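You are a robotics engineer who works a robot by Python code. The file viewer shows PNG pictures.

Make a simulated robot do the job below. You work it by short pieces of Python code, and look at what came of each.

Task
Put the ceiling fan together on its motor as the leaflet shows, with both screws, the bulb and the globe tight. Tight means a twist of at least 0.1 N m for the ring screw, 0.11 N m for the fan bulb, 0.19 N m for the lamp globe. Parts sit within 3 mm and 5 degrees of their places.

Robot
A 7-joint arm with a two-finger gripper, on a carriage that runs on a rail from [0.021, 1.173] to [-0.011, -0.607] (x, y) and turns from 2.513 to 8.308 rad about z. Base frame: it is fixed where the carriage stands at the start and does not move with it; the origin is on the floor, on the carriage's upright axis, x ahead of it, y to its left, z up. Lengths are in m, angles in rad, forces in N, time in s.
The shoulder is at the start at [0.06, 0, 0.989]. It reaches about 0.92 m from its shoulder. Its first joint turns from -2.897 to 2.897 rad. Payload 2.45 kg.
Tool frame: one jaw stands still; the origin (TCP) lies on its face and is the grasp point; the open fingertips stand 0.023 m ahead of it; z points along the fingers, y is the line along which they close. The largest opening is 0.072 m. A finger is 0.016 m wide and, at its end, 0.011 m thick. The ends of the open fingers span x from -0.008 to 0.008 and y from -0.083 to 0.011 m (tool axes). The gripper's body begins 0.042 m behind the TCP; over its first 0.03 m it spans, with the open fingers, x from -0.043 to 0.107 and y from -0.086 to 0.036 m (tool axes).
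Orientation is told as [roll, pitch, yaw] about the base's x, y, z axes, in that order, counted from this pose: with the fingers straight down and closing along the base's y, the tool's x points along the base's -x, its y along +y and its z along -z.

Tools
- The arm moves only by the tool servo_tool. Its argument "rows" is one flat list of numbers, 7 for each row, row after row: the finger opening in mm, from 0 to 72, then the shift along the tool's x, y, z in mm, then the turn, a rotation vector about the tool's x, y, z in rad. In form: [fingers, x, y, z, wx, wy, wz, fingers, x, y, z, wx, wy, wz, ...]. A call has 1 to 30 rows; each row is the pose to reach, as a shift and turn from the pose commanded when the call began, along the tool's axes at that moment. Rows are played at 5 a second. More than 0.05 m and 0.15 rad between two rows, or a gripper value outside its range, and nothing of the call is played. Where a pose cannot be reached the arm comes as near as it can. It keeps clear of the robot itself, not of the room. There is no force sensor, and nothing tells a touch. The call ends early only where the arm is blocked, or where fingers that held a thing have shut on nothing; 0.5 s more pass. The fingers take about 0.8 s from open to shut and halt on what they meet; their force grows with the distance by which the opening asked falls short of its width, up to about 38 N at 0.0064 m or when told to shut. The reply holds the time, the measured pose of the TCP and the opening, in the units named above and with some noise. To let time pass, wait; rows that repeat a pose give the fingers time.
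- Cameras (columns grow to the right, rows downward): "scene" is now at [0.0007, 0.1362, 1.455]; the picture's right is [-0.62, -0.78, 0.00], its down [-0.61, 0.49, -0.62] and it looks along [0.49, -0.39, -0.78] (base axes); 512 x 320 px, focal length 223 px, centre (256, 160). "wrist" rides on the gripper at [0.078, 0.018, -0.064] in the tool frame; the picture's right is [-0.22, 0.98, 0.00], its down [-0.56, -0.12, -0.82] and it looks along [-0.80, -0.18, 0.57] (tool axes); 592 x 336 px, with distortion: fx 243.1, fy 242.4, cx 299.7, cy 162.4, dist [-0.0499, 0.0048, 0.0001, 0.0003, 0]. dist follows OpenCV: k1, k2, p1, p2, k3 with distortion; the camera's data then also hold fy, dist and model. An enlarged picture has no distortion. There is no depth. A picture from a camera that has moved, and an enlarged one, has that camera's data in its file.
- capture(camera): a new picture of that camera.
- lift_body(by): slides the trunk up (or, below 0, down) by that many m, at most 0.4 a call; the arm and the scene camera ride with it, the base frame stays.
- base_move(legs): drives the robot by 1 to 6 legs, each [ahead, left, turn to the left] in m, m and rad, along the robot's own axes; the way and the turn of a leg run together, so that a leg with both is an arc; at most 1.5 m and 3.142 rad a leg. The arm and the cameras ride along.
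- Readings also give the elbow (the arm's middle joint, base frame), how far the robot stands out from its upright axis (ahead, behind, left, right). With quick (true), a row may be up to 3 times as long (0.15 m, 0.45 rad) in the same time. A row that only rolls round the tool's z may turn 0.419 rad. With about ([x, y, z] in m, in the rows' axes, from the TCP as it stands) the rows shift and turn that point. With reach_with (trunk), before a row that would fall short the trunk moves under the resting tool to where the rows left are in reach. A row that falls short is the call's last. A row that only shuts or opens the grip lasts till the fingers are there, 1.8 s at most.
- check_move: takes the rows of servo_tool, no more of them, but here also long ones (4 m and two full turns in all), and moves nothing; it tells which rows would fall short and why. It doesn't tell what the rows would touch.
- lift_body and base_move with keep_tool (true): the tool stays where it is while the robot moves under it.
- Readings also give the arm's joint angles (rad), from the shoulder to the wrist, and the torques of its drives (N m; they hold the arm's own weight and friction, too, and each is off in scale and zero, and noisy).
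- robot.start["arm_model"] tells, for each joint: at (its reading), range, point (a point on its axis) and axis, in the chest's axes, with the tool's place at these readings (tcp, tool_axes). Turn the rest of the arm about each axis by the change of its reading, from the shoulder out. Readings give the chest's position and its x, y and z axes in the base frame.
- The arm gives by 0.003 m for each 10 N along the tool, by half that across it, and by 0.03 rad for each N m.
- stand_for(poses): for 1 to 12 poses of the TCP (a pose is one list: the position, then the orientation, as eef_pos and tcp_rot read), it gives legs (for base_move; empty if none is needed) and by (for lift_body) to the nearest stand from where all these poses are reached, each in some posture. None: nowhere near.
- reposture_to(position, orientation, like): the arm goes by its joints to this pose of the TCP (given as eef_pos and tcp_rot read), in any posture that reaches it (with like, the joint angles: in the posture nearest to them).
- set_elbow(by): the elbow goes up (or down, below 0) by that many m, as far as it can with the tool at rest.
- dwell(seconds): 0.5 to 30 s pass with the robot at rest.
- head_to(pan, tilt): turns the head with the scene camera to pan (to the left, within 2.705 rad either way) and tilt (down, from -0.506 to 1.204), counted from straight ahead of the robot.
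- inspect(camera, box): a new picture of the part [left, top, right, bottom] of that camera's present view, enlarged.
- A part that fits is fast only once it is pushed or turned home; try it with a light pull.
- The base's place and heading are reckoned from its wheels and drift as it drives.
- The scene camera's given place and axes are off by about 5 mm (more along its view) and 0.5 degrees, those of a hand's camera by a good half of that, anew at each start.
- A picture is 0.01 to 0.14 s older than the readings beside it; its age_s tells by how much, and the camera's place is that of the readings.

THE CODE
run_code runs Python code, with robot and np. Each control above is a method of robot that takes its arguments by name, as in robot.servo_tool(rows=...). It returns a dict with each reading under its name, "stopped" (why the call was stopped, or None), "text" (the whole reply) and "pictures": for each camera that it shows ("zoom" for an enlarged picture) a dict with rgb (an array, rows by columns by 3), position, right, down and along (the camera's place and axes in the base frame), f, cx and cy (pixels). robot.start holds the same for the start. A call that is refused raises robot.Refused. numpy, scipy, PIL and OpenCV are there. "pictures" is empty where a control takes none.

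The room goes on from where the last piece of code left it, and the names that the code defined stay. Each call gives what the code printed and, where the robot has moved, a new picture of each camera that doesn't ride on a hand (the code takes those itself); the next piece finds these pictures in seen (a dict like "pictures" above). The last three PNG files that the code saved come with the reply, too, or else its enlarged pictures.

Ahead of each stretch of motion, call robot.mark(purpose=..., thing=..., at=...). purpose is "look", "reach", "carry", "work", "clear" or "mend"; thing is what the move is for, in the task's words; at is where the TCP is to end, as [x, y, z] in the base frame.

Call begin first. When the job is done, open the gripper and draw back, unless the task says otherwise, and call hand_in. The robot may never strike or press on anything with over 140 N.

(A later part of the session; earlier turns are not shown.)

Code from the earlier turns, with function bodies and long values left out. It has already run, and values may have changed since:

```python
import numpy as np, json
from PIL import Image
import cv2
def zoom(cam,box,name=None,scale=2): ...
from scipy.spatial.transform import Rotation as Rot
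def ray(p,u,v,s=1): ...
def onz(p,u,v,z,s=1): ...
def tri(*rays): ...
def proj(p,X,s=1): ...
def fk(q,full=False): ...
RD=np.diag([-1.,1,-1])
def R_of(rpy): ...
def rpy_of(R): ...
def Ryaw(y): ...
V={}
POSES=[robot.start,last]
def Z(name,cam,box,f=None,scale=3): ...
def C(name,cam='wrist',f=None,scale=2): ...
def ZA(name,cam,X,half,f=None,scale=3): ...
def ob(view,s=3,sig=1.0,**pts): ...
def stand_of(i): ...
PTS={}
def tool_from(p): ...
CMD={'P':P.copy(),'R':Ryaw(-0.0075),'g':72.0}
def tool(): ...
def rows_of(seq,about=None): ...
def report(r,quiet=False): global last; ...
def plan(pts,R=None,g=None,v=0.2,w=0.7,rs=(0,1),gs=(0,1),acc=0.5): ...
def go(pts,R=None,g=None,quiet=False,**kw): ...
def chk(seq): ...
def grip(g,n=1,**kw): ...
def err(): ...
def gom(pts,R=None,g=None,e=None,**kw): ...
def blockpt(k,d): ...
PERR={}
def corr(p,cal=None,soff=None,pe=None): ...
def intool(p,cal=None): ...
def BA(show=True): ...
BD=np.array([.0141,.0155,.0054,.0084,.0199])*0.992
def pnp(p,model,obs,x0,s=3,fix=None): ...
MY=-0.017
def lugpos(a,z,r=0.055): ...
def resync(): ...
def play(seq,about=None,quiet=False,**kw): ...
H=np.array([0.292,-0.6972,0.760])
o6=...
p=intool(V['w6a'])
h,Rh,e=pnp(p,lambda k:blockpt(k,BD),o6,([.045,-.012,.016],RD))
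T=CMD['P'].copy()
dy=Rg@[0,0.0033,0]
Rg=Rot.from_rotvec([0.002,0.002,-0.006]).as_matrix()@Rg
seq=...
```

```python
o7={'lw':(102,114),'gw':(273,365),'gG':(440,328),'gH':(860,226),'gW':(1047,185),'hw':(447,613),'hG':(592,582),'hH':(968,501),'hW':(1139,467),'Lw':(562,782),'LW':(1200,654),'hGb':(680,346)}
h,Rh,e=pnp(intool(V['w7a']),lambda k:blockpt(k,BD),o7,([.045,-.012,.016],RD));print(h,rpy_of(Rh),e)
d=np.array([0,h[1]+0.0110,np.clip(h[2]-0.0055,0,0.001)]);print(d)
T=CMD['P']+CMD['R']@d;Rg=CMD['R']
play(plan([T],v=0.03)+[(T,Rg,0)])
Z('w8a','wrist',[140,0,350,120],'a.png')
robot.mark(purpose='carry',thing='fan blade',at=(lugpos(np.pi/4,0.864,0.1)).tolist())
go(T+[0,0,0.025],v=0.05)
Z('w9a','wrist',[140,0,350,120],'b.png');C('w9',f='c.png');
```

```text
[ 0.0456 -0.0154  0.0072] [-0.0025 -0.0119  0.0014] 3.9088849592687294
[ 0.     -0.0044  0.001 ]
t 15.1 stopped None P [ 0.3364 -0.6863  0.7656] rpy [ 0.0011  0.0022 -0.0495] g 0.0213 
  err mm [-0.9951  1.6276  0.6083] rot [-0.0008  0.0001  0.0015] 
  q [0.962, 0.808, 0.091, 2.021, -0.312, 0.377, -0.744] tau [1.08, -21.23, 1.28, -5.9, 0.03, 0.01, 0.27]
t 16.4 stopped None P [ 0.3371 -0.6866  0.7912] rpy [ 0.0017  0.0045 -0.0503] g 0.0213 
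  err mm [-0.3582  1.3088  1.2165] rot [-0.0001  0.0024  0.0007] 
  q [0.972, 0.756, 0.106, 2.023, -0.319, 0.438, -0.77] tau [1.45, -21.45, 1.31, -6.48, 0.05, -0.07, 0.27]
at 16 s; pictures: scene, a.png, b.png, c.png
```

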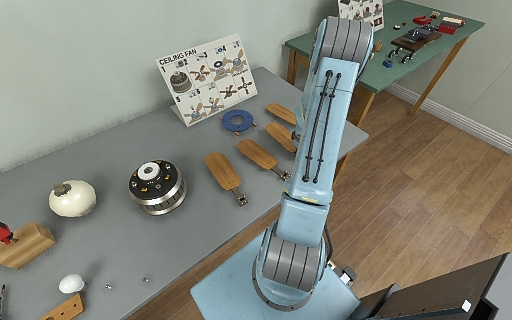

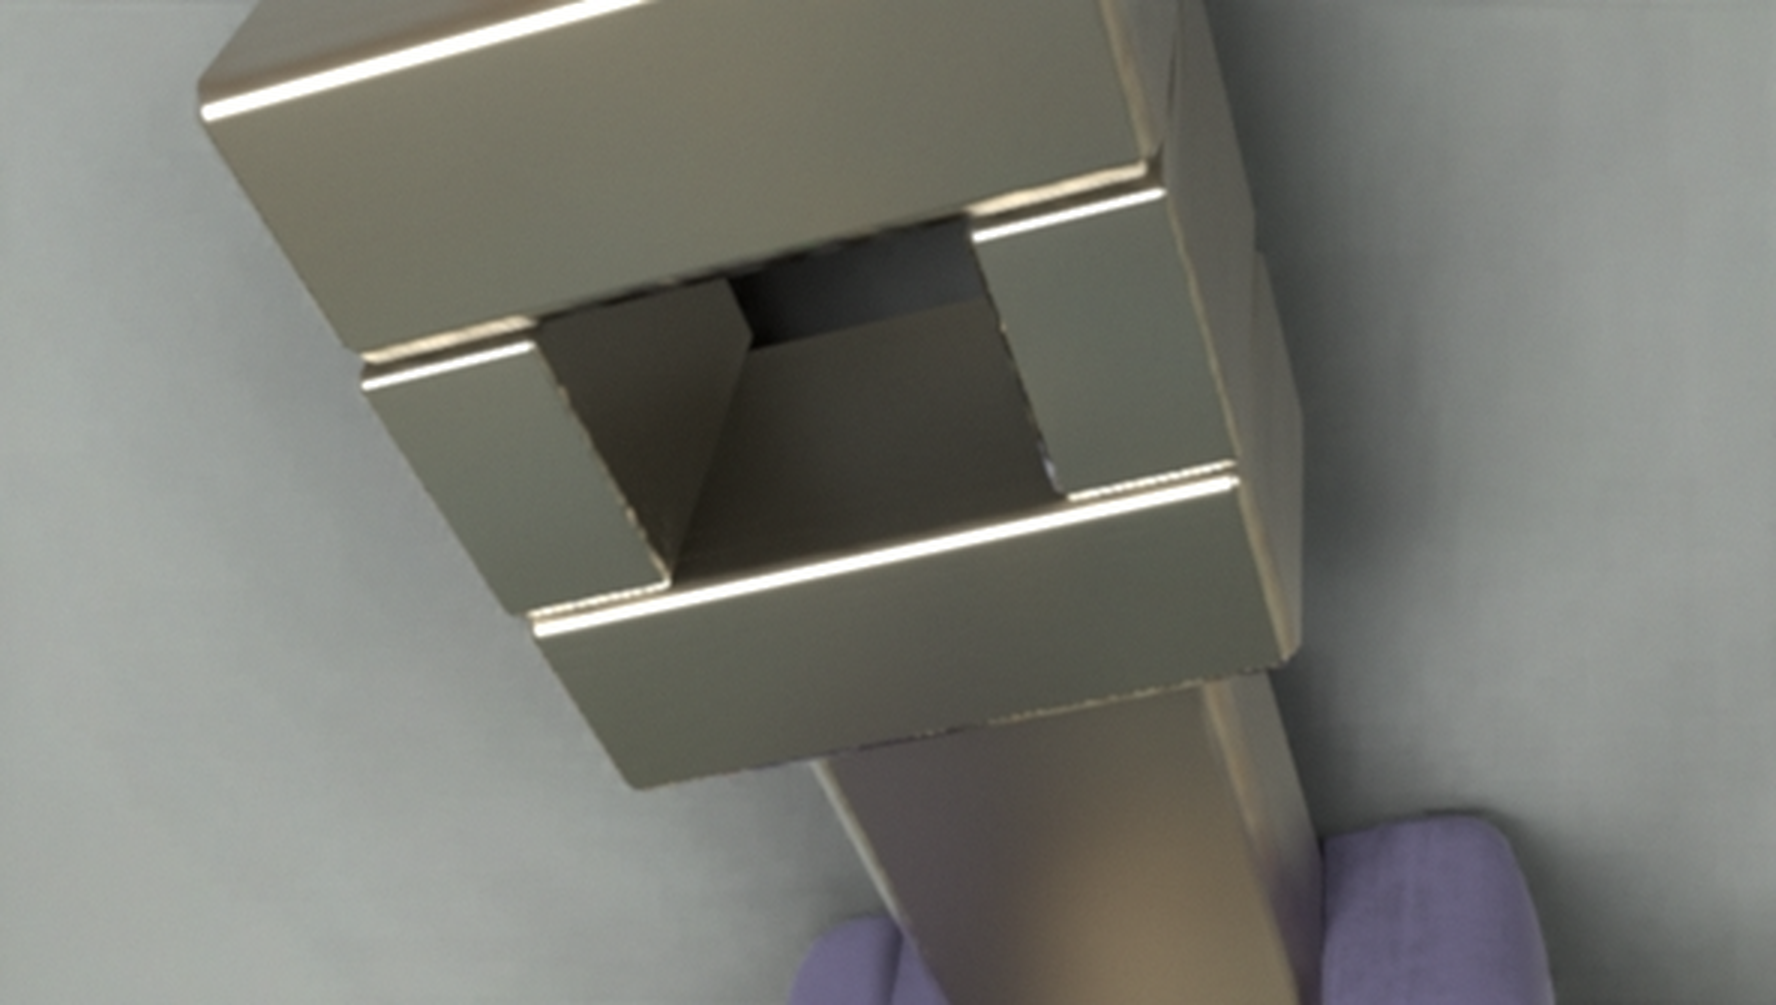

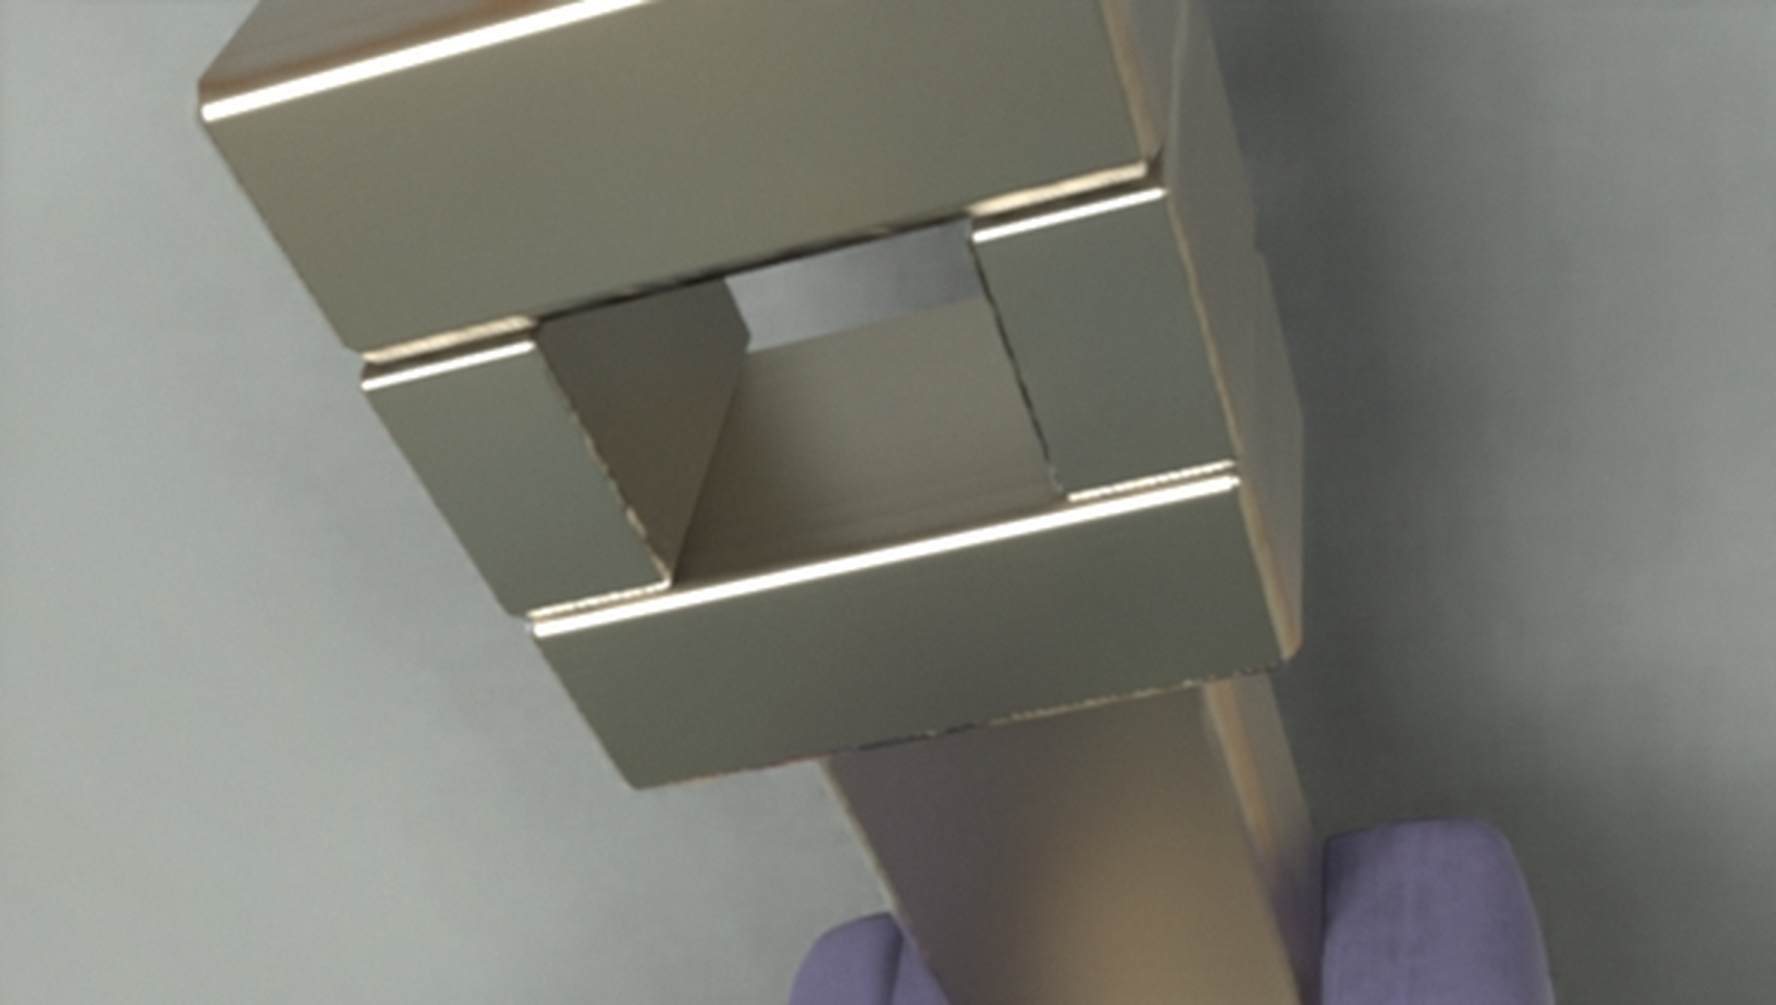

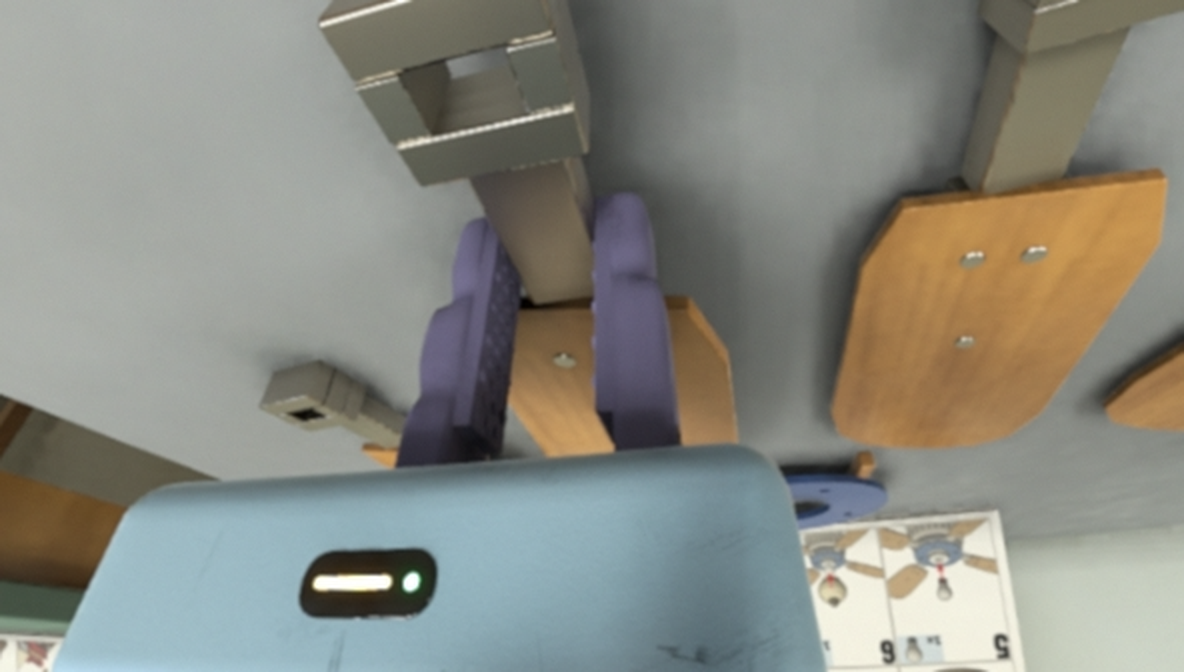

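```python
def track(ref,obs,new,s=3,hw=22,sr=70,guess=None):
    A=cv2.cvtColor(V[ref]['rgb'],cv2.COLOR_RGB2GRAY).astype(np.float32);B=cv2.cvtColor(V[new]['rgb'],cv2.COLOR_RGB2GRAY).astype(np.float32)
    def gm(I):
        I=cv2.GaussianBlur(I,(0,0),1.0);return np.sqrt(np.hypot(cv2.Sobel(I,-1,1,0),cv2.Sobel(I,-1,0,1)))
    A=cv2.copyMakeBorder(gm(A),150,150,150,150,cv2.BORDER_REPLICATE);B=cv2.copyMakeBorder(gm(B),150,150,150,150,cv2.BORDER_REPLICATE);out={}
    for k,(u,v) in obs.items():
        x,y=int(u/s)+150,int(v/s)+150;t=A[y-hw:y+hw+1,x-hw:x+hw+1];w=B[y-hw-sr:y+hw+sr+1,x-hw-sr:x+hw+sr+1]
        m=cv2.matchTemplate(w,t,cv2.TM_CCOEFF_NORMED);j,i=np.unravel_index(m.argmax(),m.shape)
        if m.max()<0.55 or not(0<i<2*sr and 0<j<2*sr): continue
        dx=0.5*(m[j,i-1]-m[j,i+1])/(m[j,i-1]-2*m[j,i]+m[j,i+1]);dy=0.5*(m[j-1,i]-m[j+1,i])/(m[j-1,i]-2*m[j,i]+m[j+1,i])
        out[k]=(u+(i-sr+dx)*s,v+(j-sr+dy)*s)
    return out
o9={'lw':(190,104),'gw':(355,363),'gG':(528,325),'gH':(966,221),'gW':(1163,178),'hw':(522,619),'hG':(673,587),'hH':(1063,503),'hW':(1243,469),'Lw':(633,793),'LW':(1293,660),'hGb':(752,351)}
hB,RhB,e=pnp(intool(V['w9a']),lambda k:blockpt(k,BD),o9,([.045,-.012,.016],RD));print(hB,rpy_of(RhB),e)
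a=np.pi/4;Rg=Ryaw(a+MY)
T=lugpos(a,0.930,0.015)+Rg@[0,-0.02,0]
P=CMD['P']
seq=plan([P+[0,0,0.09],[(P[0]+T[0])/2-0.02,(P[1]+T[1])/2,0.95],T],Rg,rs=(0.1,0.97),v=0.17,acc=0.7)
chk(seq);play(seq)
C('w10',f='a.png');ZA('w10a','wrist',lugpos(a,0.856),0.025,'b.png');ZA('w10b','wrist',PTS['pin1'],0.06,'c.png');
```

```text
[ 0.0457 -0.0112  0.0053] [ 0.0083 -0.0218  0.0063] 3.843122016906733
22 every row is in reach
t 21.1 stopped None P [ 0.5589 -0.1937  0.93  ] rpy [-0.0043 -0.0016  0.7668] g 0.0213 
  err mm [-2.8007 -1.0756 -0.0109] rot [-0.002  -0.0041 -0.0016] 
  q [0.012, 0.635, 0.415, 1.716, -0.593, 1.002, -0.496] tau [1.67, -21.4, 2.98, -8.73, 0.0, -0.23, 0.28]
at 21 s; pictures: scene, a.png, b.png, c.png
```

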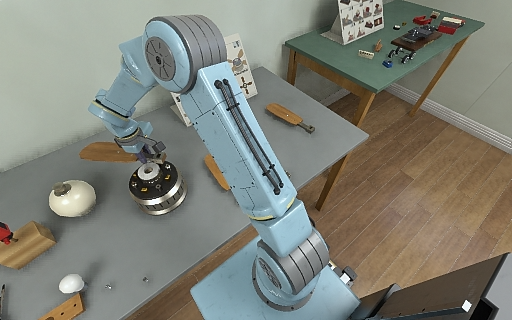

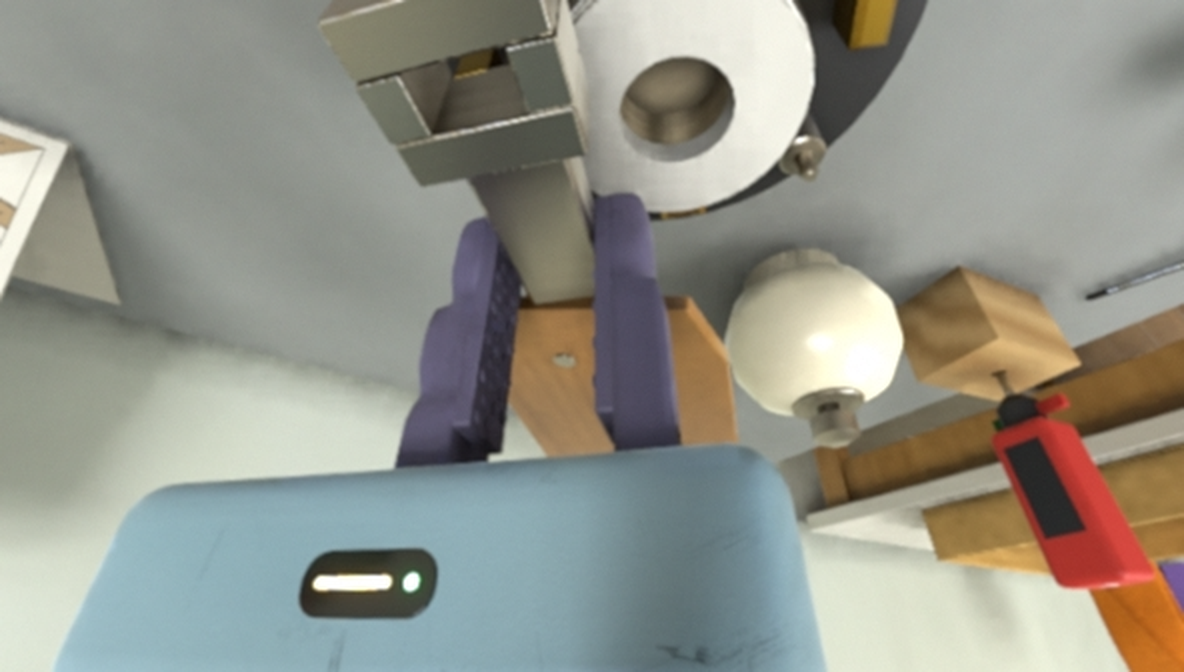

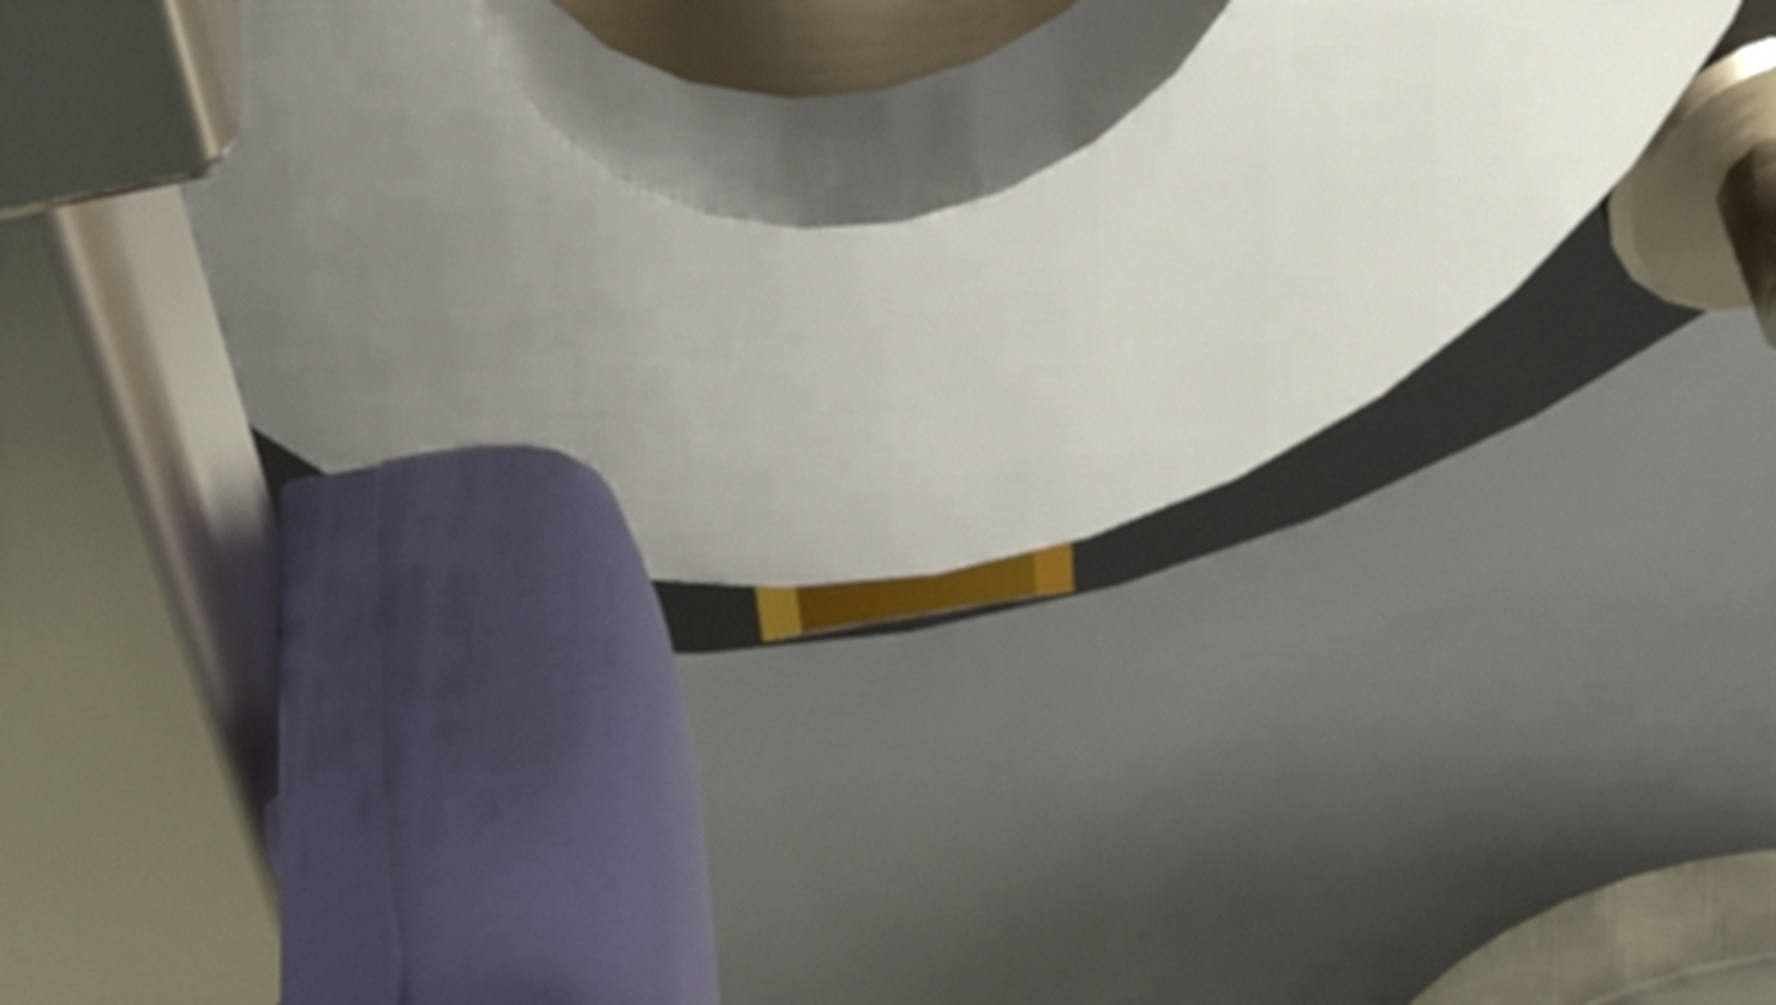

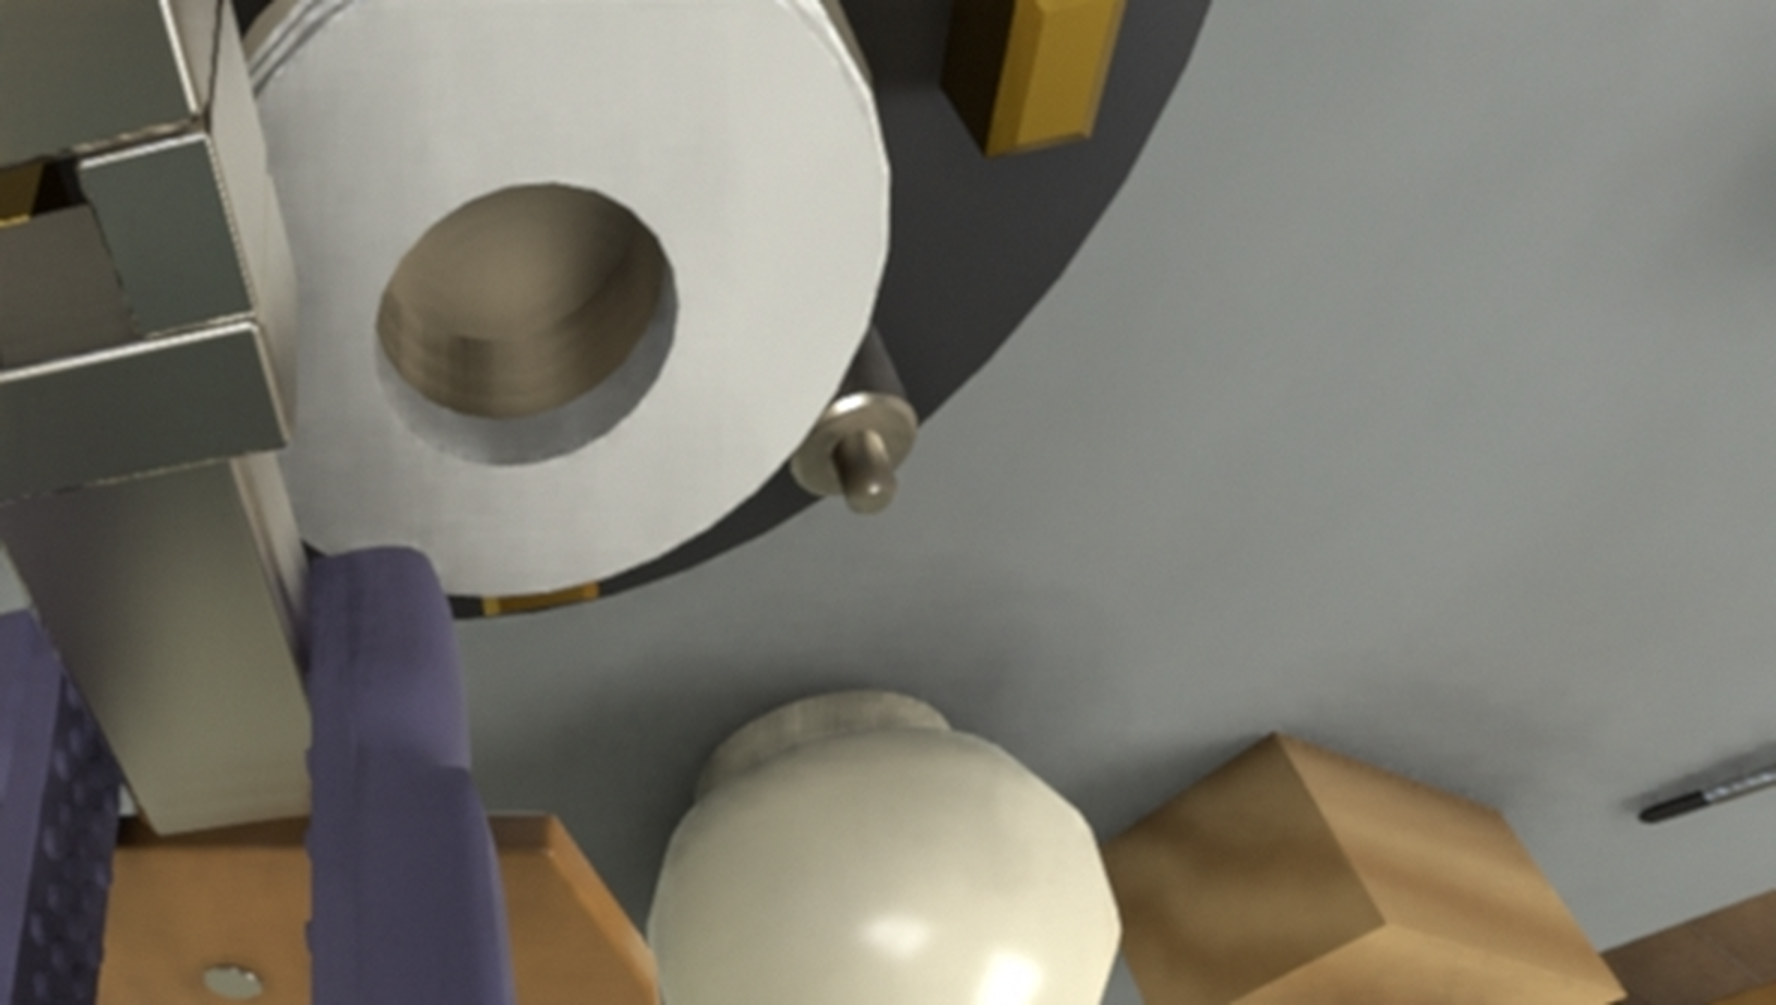

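```python
Z('w10c','wrist',[445,125,580,300],'a.png')
Z('w10d','wrist',[355,118,460,230],'b.png')
ZA('s10a','scene',[0.545,-0.19,0.94],0.13,'c.png');
Z('w10e','wrist',[140,0,350,120]);print(track('w9a',o9,'w10e'))
```

```text
{'lw': (np.float64(189.97349886689335), np.float64(96.96941214799881)), 'gw': (np.float64(353.9456705749035), np.float64(360.6564730703831)), 'gG': (np.float64(529.9199932515621), np.float64(322.59147550165653)), 'gH': (np.float64(962.7381785809994), np.float64(220.8300329633057)), 'gW': (np.float64(1159.7851733863354), np.float64(177.86642348766327)), 'hw': (np.float64(520.4558373391628), np.float64(618.060874402523)), 'hG': (np.float64(826.7022270411253), np.float64(551.214536331594)), 'hH': (np.float64(1065.496024236083), np.float64(499.8722756765783)), 'hW': (np.float64(1240.9709514379501), np.float64(467.95337602496147)), 'Lw': (np.float64(632.4481742978096), np.float64(793.4677549898624)), 'LW': (np.float64(1292.1457066833973), np.float64(659.5624927282333)), 'hGb': (np.float64(751.6808073595166), np.float64(347.0971440374851))}
at 21 s; pictures: a.png, b.png, c.png
```

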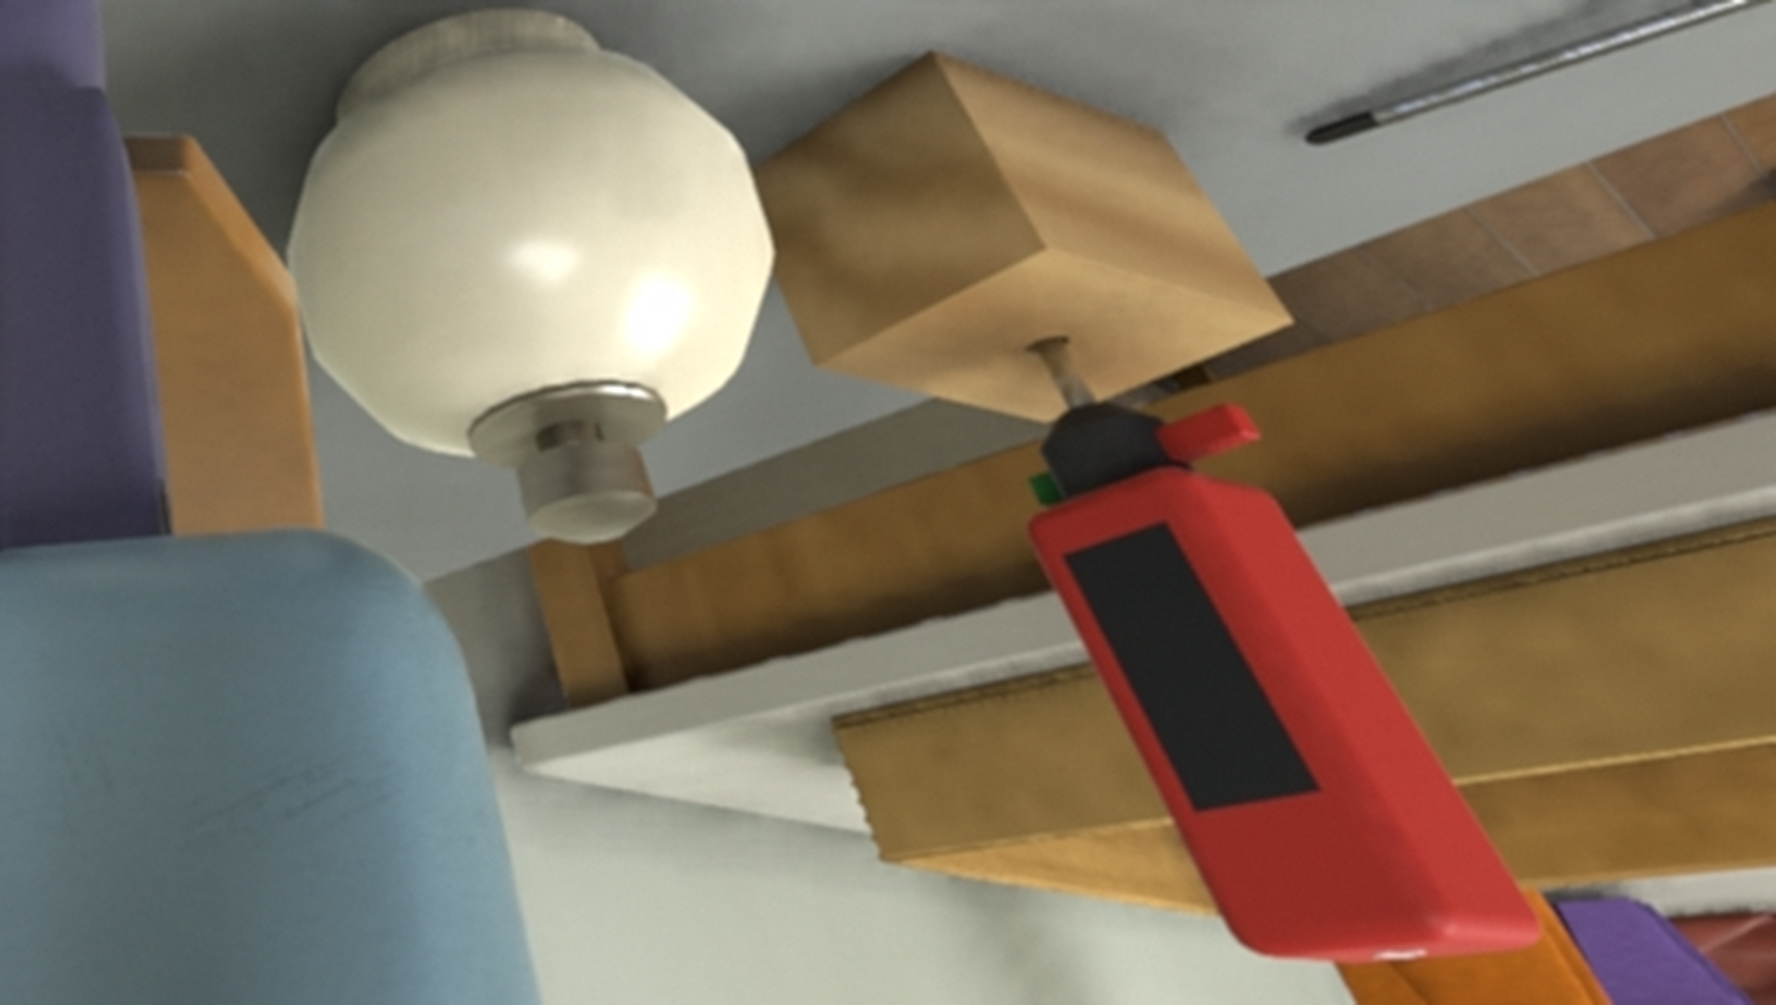

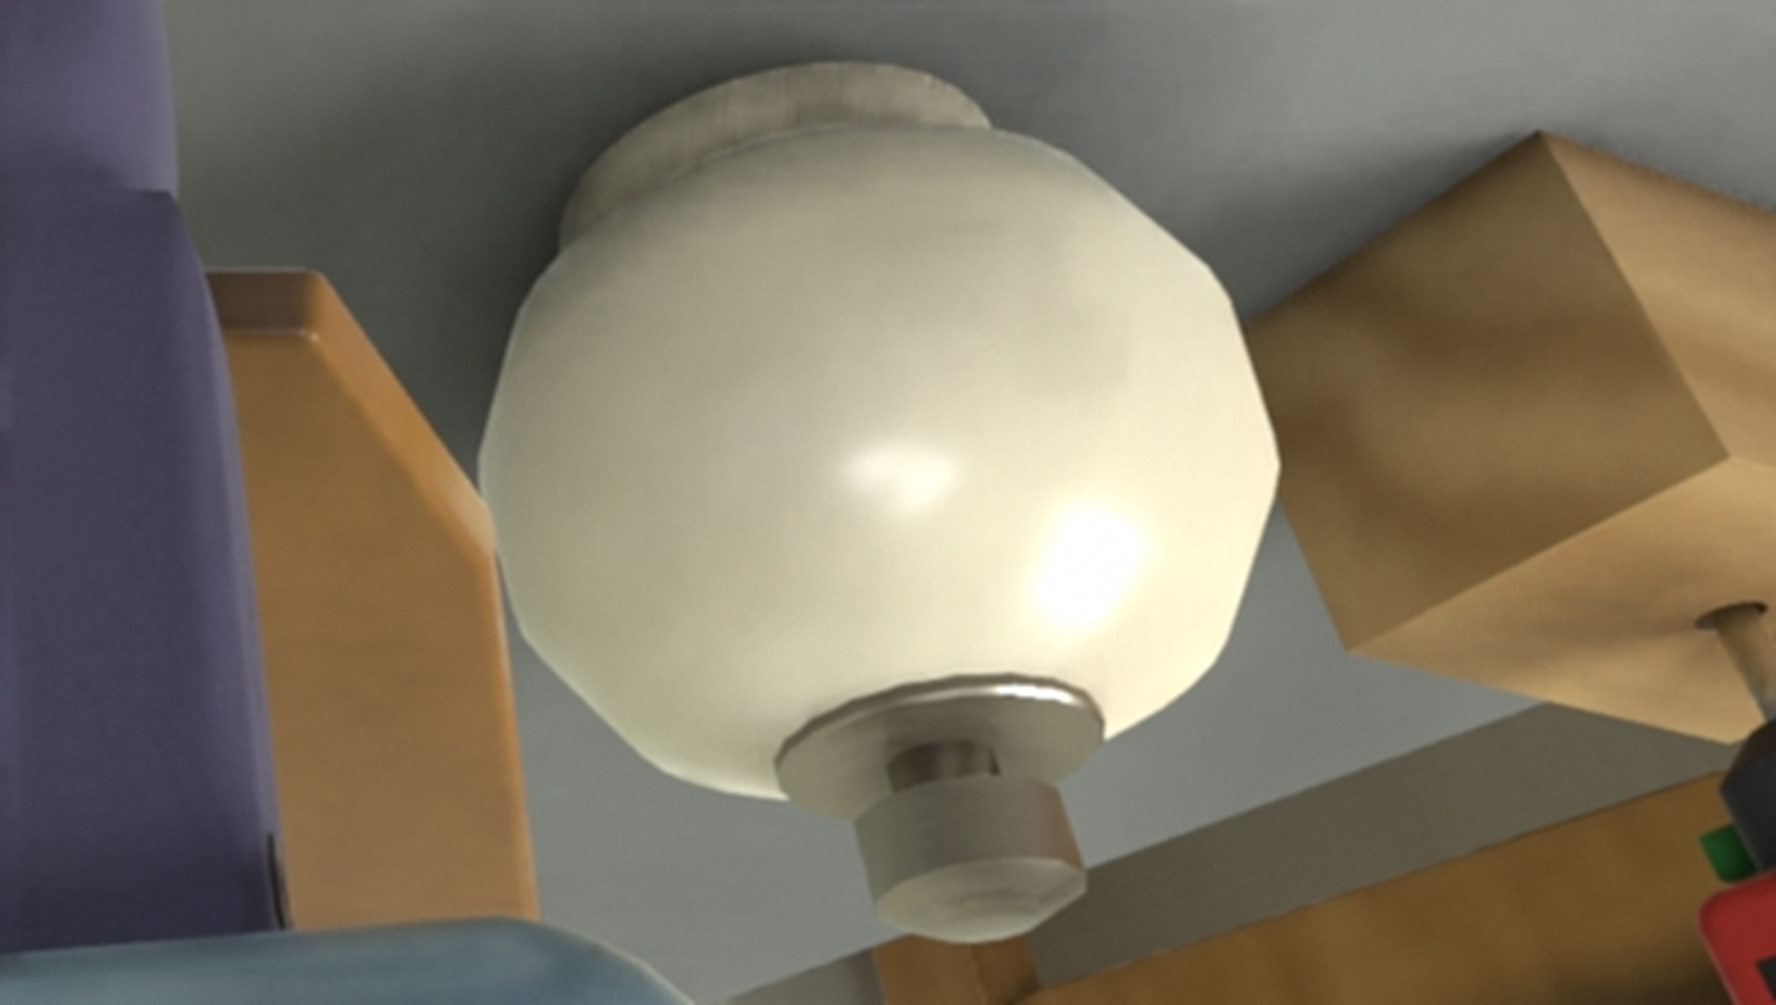

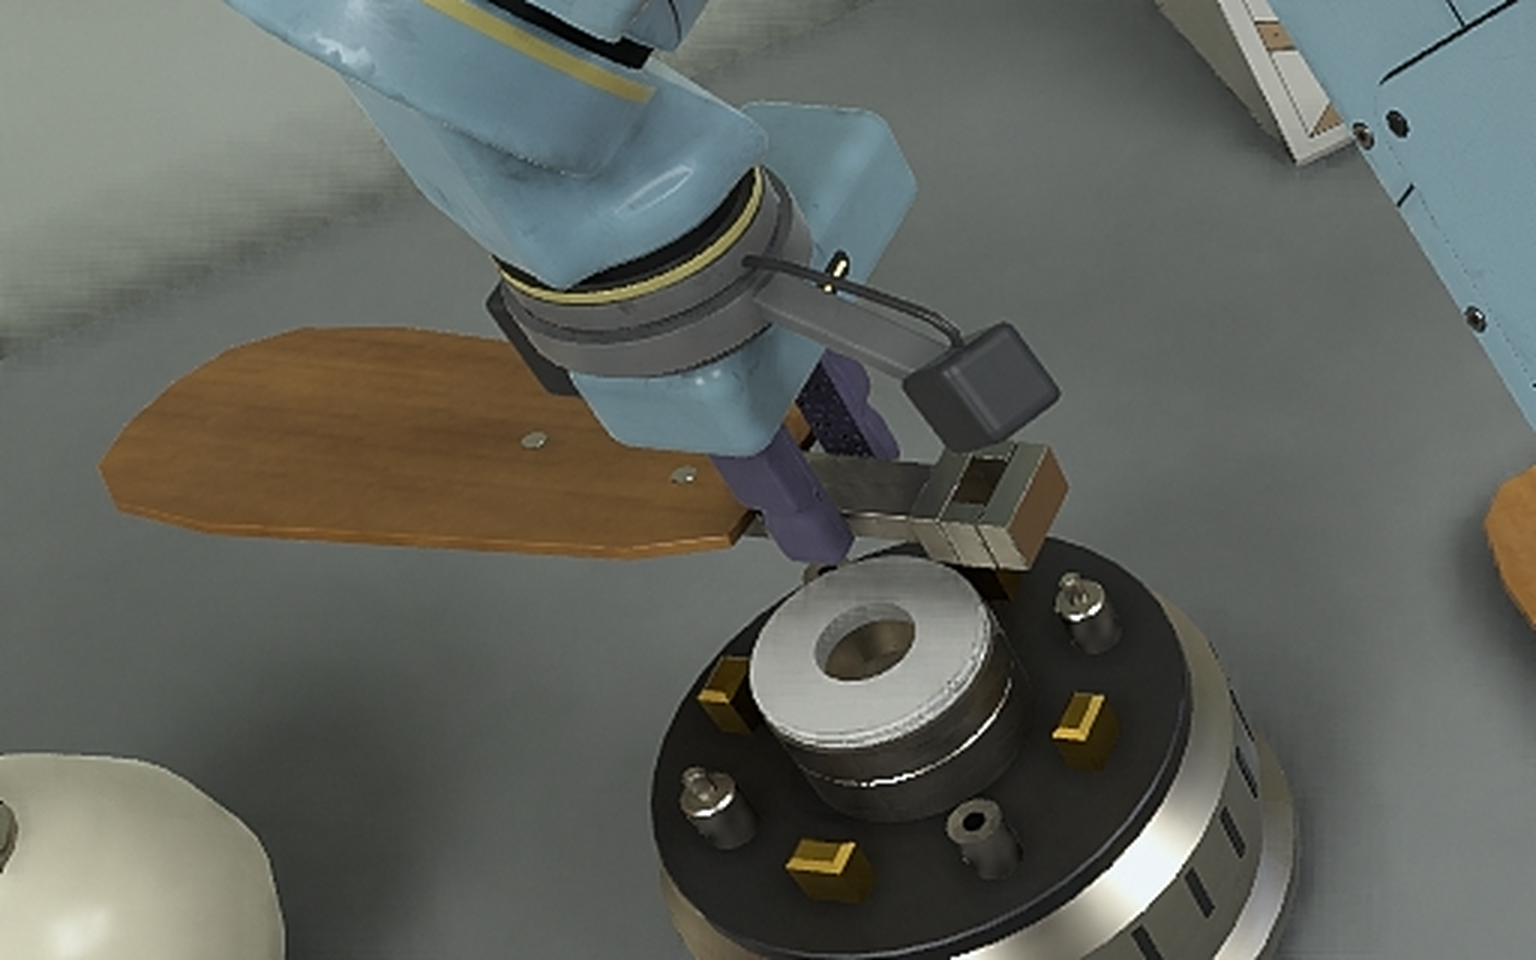

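```python
from scipy.ndimage import map_coordinates,gaussian_filter
def circ(c,r,R=np.eye(3),a=(0,360),n=60):
    t=np.radians(np.linspace(a[0],a[1],n));return np.array(c)+(np.stack([np.cos(t),np.sin(t),0*t],1)*r)@R.T
def edges(p,X,sr=6,thr=3):
    uv=proj(p,X);t=np.gradient(uv,axis=0);n=np.stack([-t[:,1],t[:,0]],1);n/=np.linalg.norm(n,axis=1)[:,None]
    I=gaussian_filter(p['rgb'].astype(float),(0.7,0.7,0));Hh,W=I.shape[:2];out=[];ss=np.arange(-sr,sr+.01,0.2)
    for q,m in zip(uv,n):
        L=q+ss[:,None]*m
        if L.min()<1 or L[:,0].max()>W-1 or L[:,1].max()>Hh-1: continue
        g=np.linalg.norm([np.gradient(gaussian_filter(map_coordinates(I[...,c],[L[:,1]-.5,L[:,0]-.5],order=1),2),0.2) for c in range(3)],axis=0);i=g.argmax()
        if g[i]>thr and 0<i<len(ss)-1: out.append(L[i])
    return np.array(out).reshape(-1,2)
def backp(p,uv,c,R=np.eye(3)):
    uv=np.atleast_2d(uv);x=(uv[:,0]-p['cx'])/p['f'];y=(uv[:,1]-p['cy'])/p['f']
    d=(p['along']+x[:,None]*p['right']+y[:,None]*p['down'])@R;o=R.T@(p['position']-c)
    return o+d*(-o[2]/d[:,2])[:,None]
def circ_res(p,uv,c,r,R=np.eye(3)):
    Q=backp(p,uv,c,R);Q=Q/np.linalg.norm(Q,axis=1)[:,None]*r
    a=proj(p,c+Q@R.T);b=proj(p,c+(Q+1e-3*np.stack([-Q[:,1],Q[:,0],0*Q[:,0]],1))@R.T);t=b-a;t/=np.linalg.norm(t,axis=1)[:,None]
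    return (uv-a)[:,0]*t[:,1]-(uv-a)[:,1]*t[:,0]
def draw(p,curves=(),pts=(),f='a.png',s=3):
    im=np.array(Image.fromarray(p['rgb']).resize((p['rgb'].shape[1]*s,p['rgb'].shape[0]*s),Image.LANCZOS))
    for X in curves:
        uv=proj(p,X,s)-0.5
        if len(uv)==1: cv2.drawMarker(im,tuple(int(round(x)) for x in uv[0]),(0,255,0),cv2.MARKER_CROSS,14,1)
        else: cv2.polylines(im,[np.round(uv*16).astype(np.int32)],False,(0,255,0),1,cv2.LINE_AA,4)
    for U in pts:
        for u in U: cv2.circle(im,(int(u[0]*s),int(u[1]*s)),2,(255,0,0),-1)
    Image.fromarray(im).save(f)
ob('w10b',sig=2,sock=(524,332),pin1=(872,493))
ob('w10c',sig=1.5,db=(934,51),dc=(1046,249),dh=(1050,344),gk=(590,517))
ob('wg',sig=1.5,gk=(803,885));ob('zl',sig=1,gk=(684,83))
BA(False)
for k in ('sock','pin1','pin2','postA','postB','gk','dh','db'): print(k,PTS[k])
print(PERR[('wrist',len(POSES)-1)]*1e3)
MO={'s1m':{(135,1,-1,1):(562,741),(135,1,1,1):(648,748),(135,-1,1,1):(672,698),(135,1,1,0):(683,796),(135,-1,1,0):(704,749),(135,1,-1,0):(597,789),(225,-1,-1,1):(989,527),(225,1,-1,1):(1040,532),(225,1,1,1):(1073,461),(225,1,-1,0):(1069,583),(225,1,1,0):(1098,514),(315,-1,-1,1):(890,257),(315,1,-1,1):(912,215),(315,-1,-1,0):(920,309),(45,1,1,1):(419,469),(45,-1,1,1):(467,473),(45,-1,1,0):(508,524),'sock':(688,375),'postA':(863,664),'pin1':(409,587),'pin2':(1018,273)},
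'zm':{(135,1,-1,1):(653,468),(135,1,1,1):(727,474),(135,-1,1,1):(736,438),(135,1,-1,0):(658,517),(135,1,1,0):(730,524),(225,-1,-1,1):(950,324),(225,1,-1,1):(996,327),(225,1,1,1):(1006,277),(225,-1,-1,0):(952,375),(225,1,-1,0):(997,378),(45,1,1,1):(477,280),(45,-1,1,1):(520,283),(45,-1,-1,1):(537,236),(45,-1,1,0):(527,336),'sock':(731,187),'postA':(884,413),'pin1':(523,349),'pin2':(940,139),'postB':(604,138)},
'wm':{'sock':(953,830),'postA':(984,583),'pin1':(1198,742),'pin2':(664,803),(225,1,1,0):(705,598),(225,1,-1,0):(764,570),(225,1,1,1):(722,660),(225,-1,-1,1):(816,636)},
'w10a':{(45,1,-1,1):(762,642),(45,1,1,1):(1075,590)},
'w10b':{(135,-1,-1,1):(987,157),(135,1,-1,1):(1092,137),(135,-1,-1,0):(941,88),'pin1':(872,493)}}
MD=dict(rl=.055,a=.005,b=.008,zs=.018,rp=.057,zp=.021,zpin=.030,zh=.046,ri=.0142,rh=.033,rd=.078)
def mpt(k,d=None):
    d=MD if d is None else d
    if isinstance(k,tuple): return Rot.from_euler('z',k[0],degrees=True).apply([d['rl']+k[1]*d['a'],k[2]*d['b'],k[3]*d['zs']])
    return np.array({'sock':[0,0,d['zh']],'postA':[-d['rp'],0,d['zp']],'postB':[d['rp'],0,d['zp']],'pin1':[0,d['rp'],d['zpin']],'pin2':[0,-d['rp'],d['zpin']]}[k])
p=corr(V['w10b']);c=PTS['sock']
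E1=edges(p,circ(c,.0142),5);E2=edges(p,circ(c,.0328,a=(35,140)),6);E3=edges(p,circ(c-[0,0,.046],.078,a=(95,140),n=30),9)
draw(p,[circ(c,.0142),circ(c,.0328),circ(c-[0,0,.046],.078)],[E1,E2,E3])
```

```text
wrist [-0.8046  0.2252 -1.6209 -0.0663  8.7251  1.377 ] sd [0.5364 0.5324 1.2269 1.9955 1.9141 1.763 ]
scene [ 0.5008  0.5108 -3.399   7.2276 -5.3503 -0.0859] sd [1.8142 1.747  1.7618 2.3493 2.3552 2.3252]
{1: array([0., 0., 0.]), 0: array([-0.0016, -0.0009,  0.0017])} rms 0.5242630161877754
sock [ 0.536 -0.187  0.885]
pin1 [ 0.5372 -0.1303  0.8688]
pin2 [ 0.5358 -0.2444  0.8683]
postA [ 0.4795 -0.1862  0.8592]
postB [ 0.5935 -0.1881  0.8592]
gk [0.6643 0.0548 0.8738]
dh [0.603  0.2109 0.8108]
db [0.5777 0.1534 0.7415]
[-0.3586 -0.3061  0.2168  0.5668  1.5807  0.1979]
at 21 s; pictures: a.png
```

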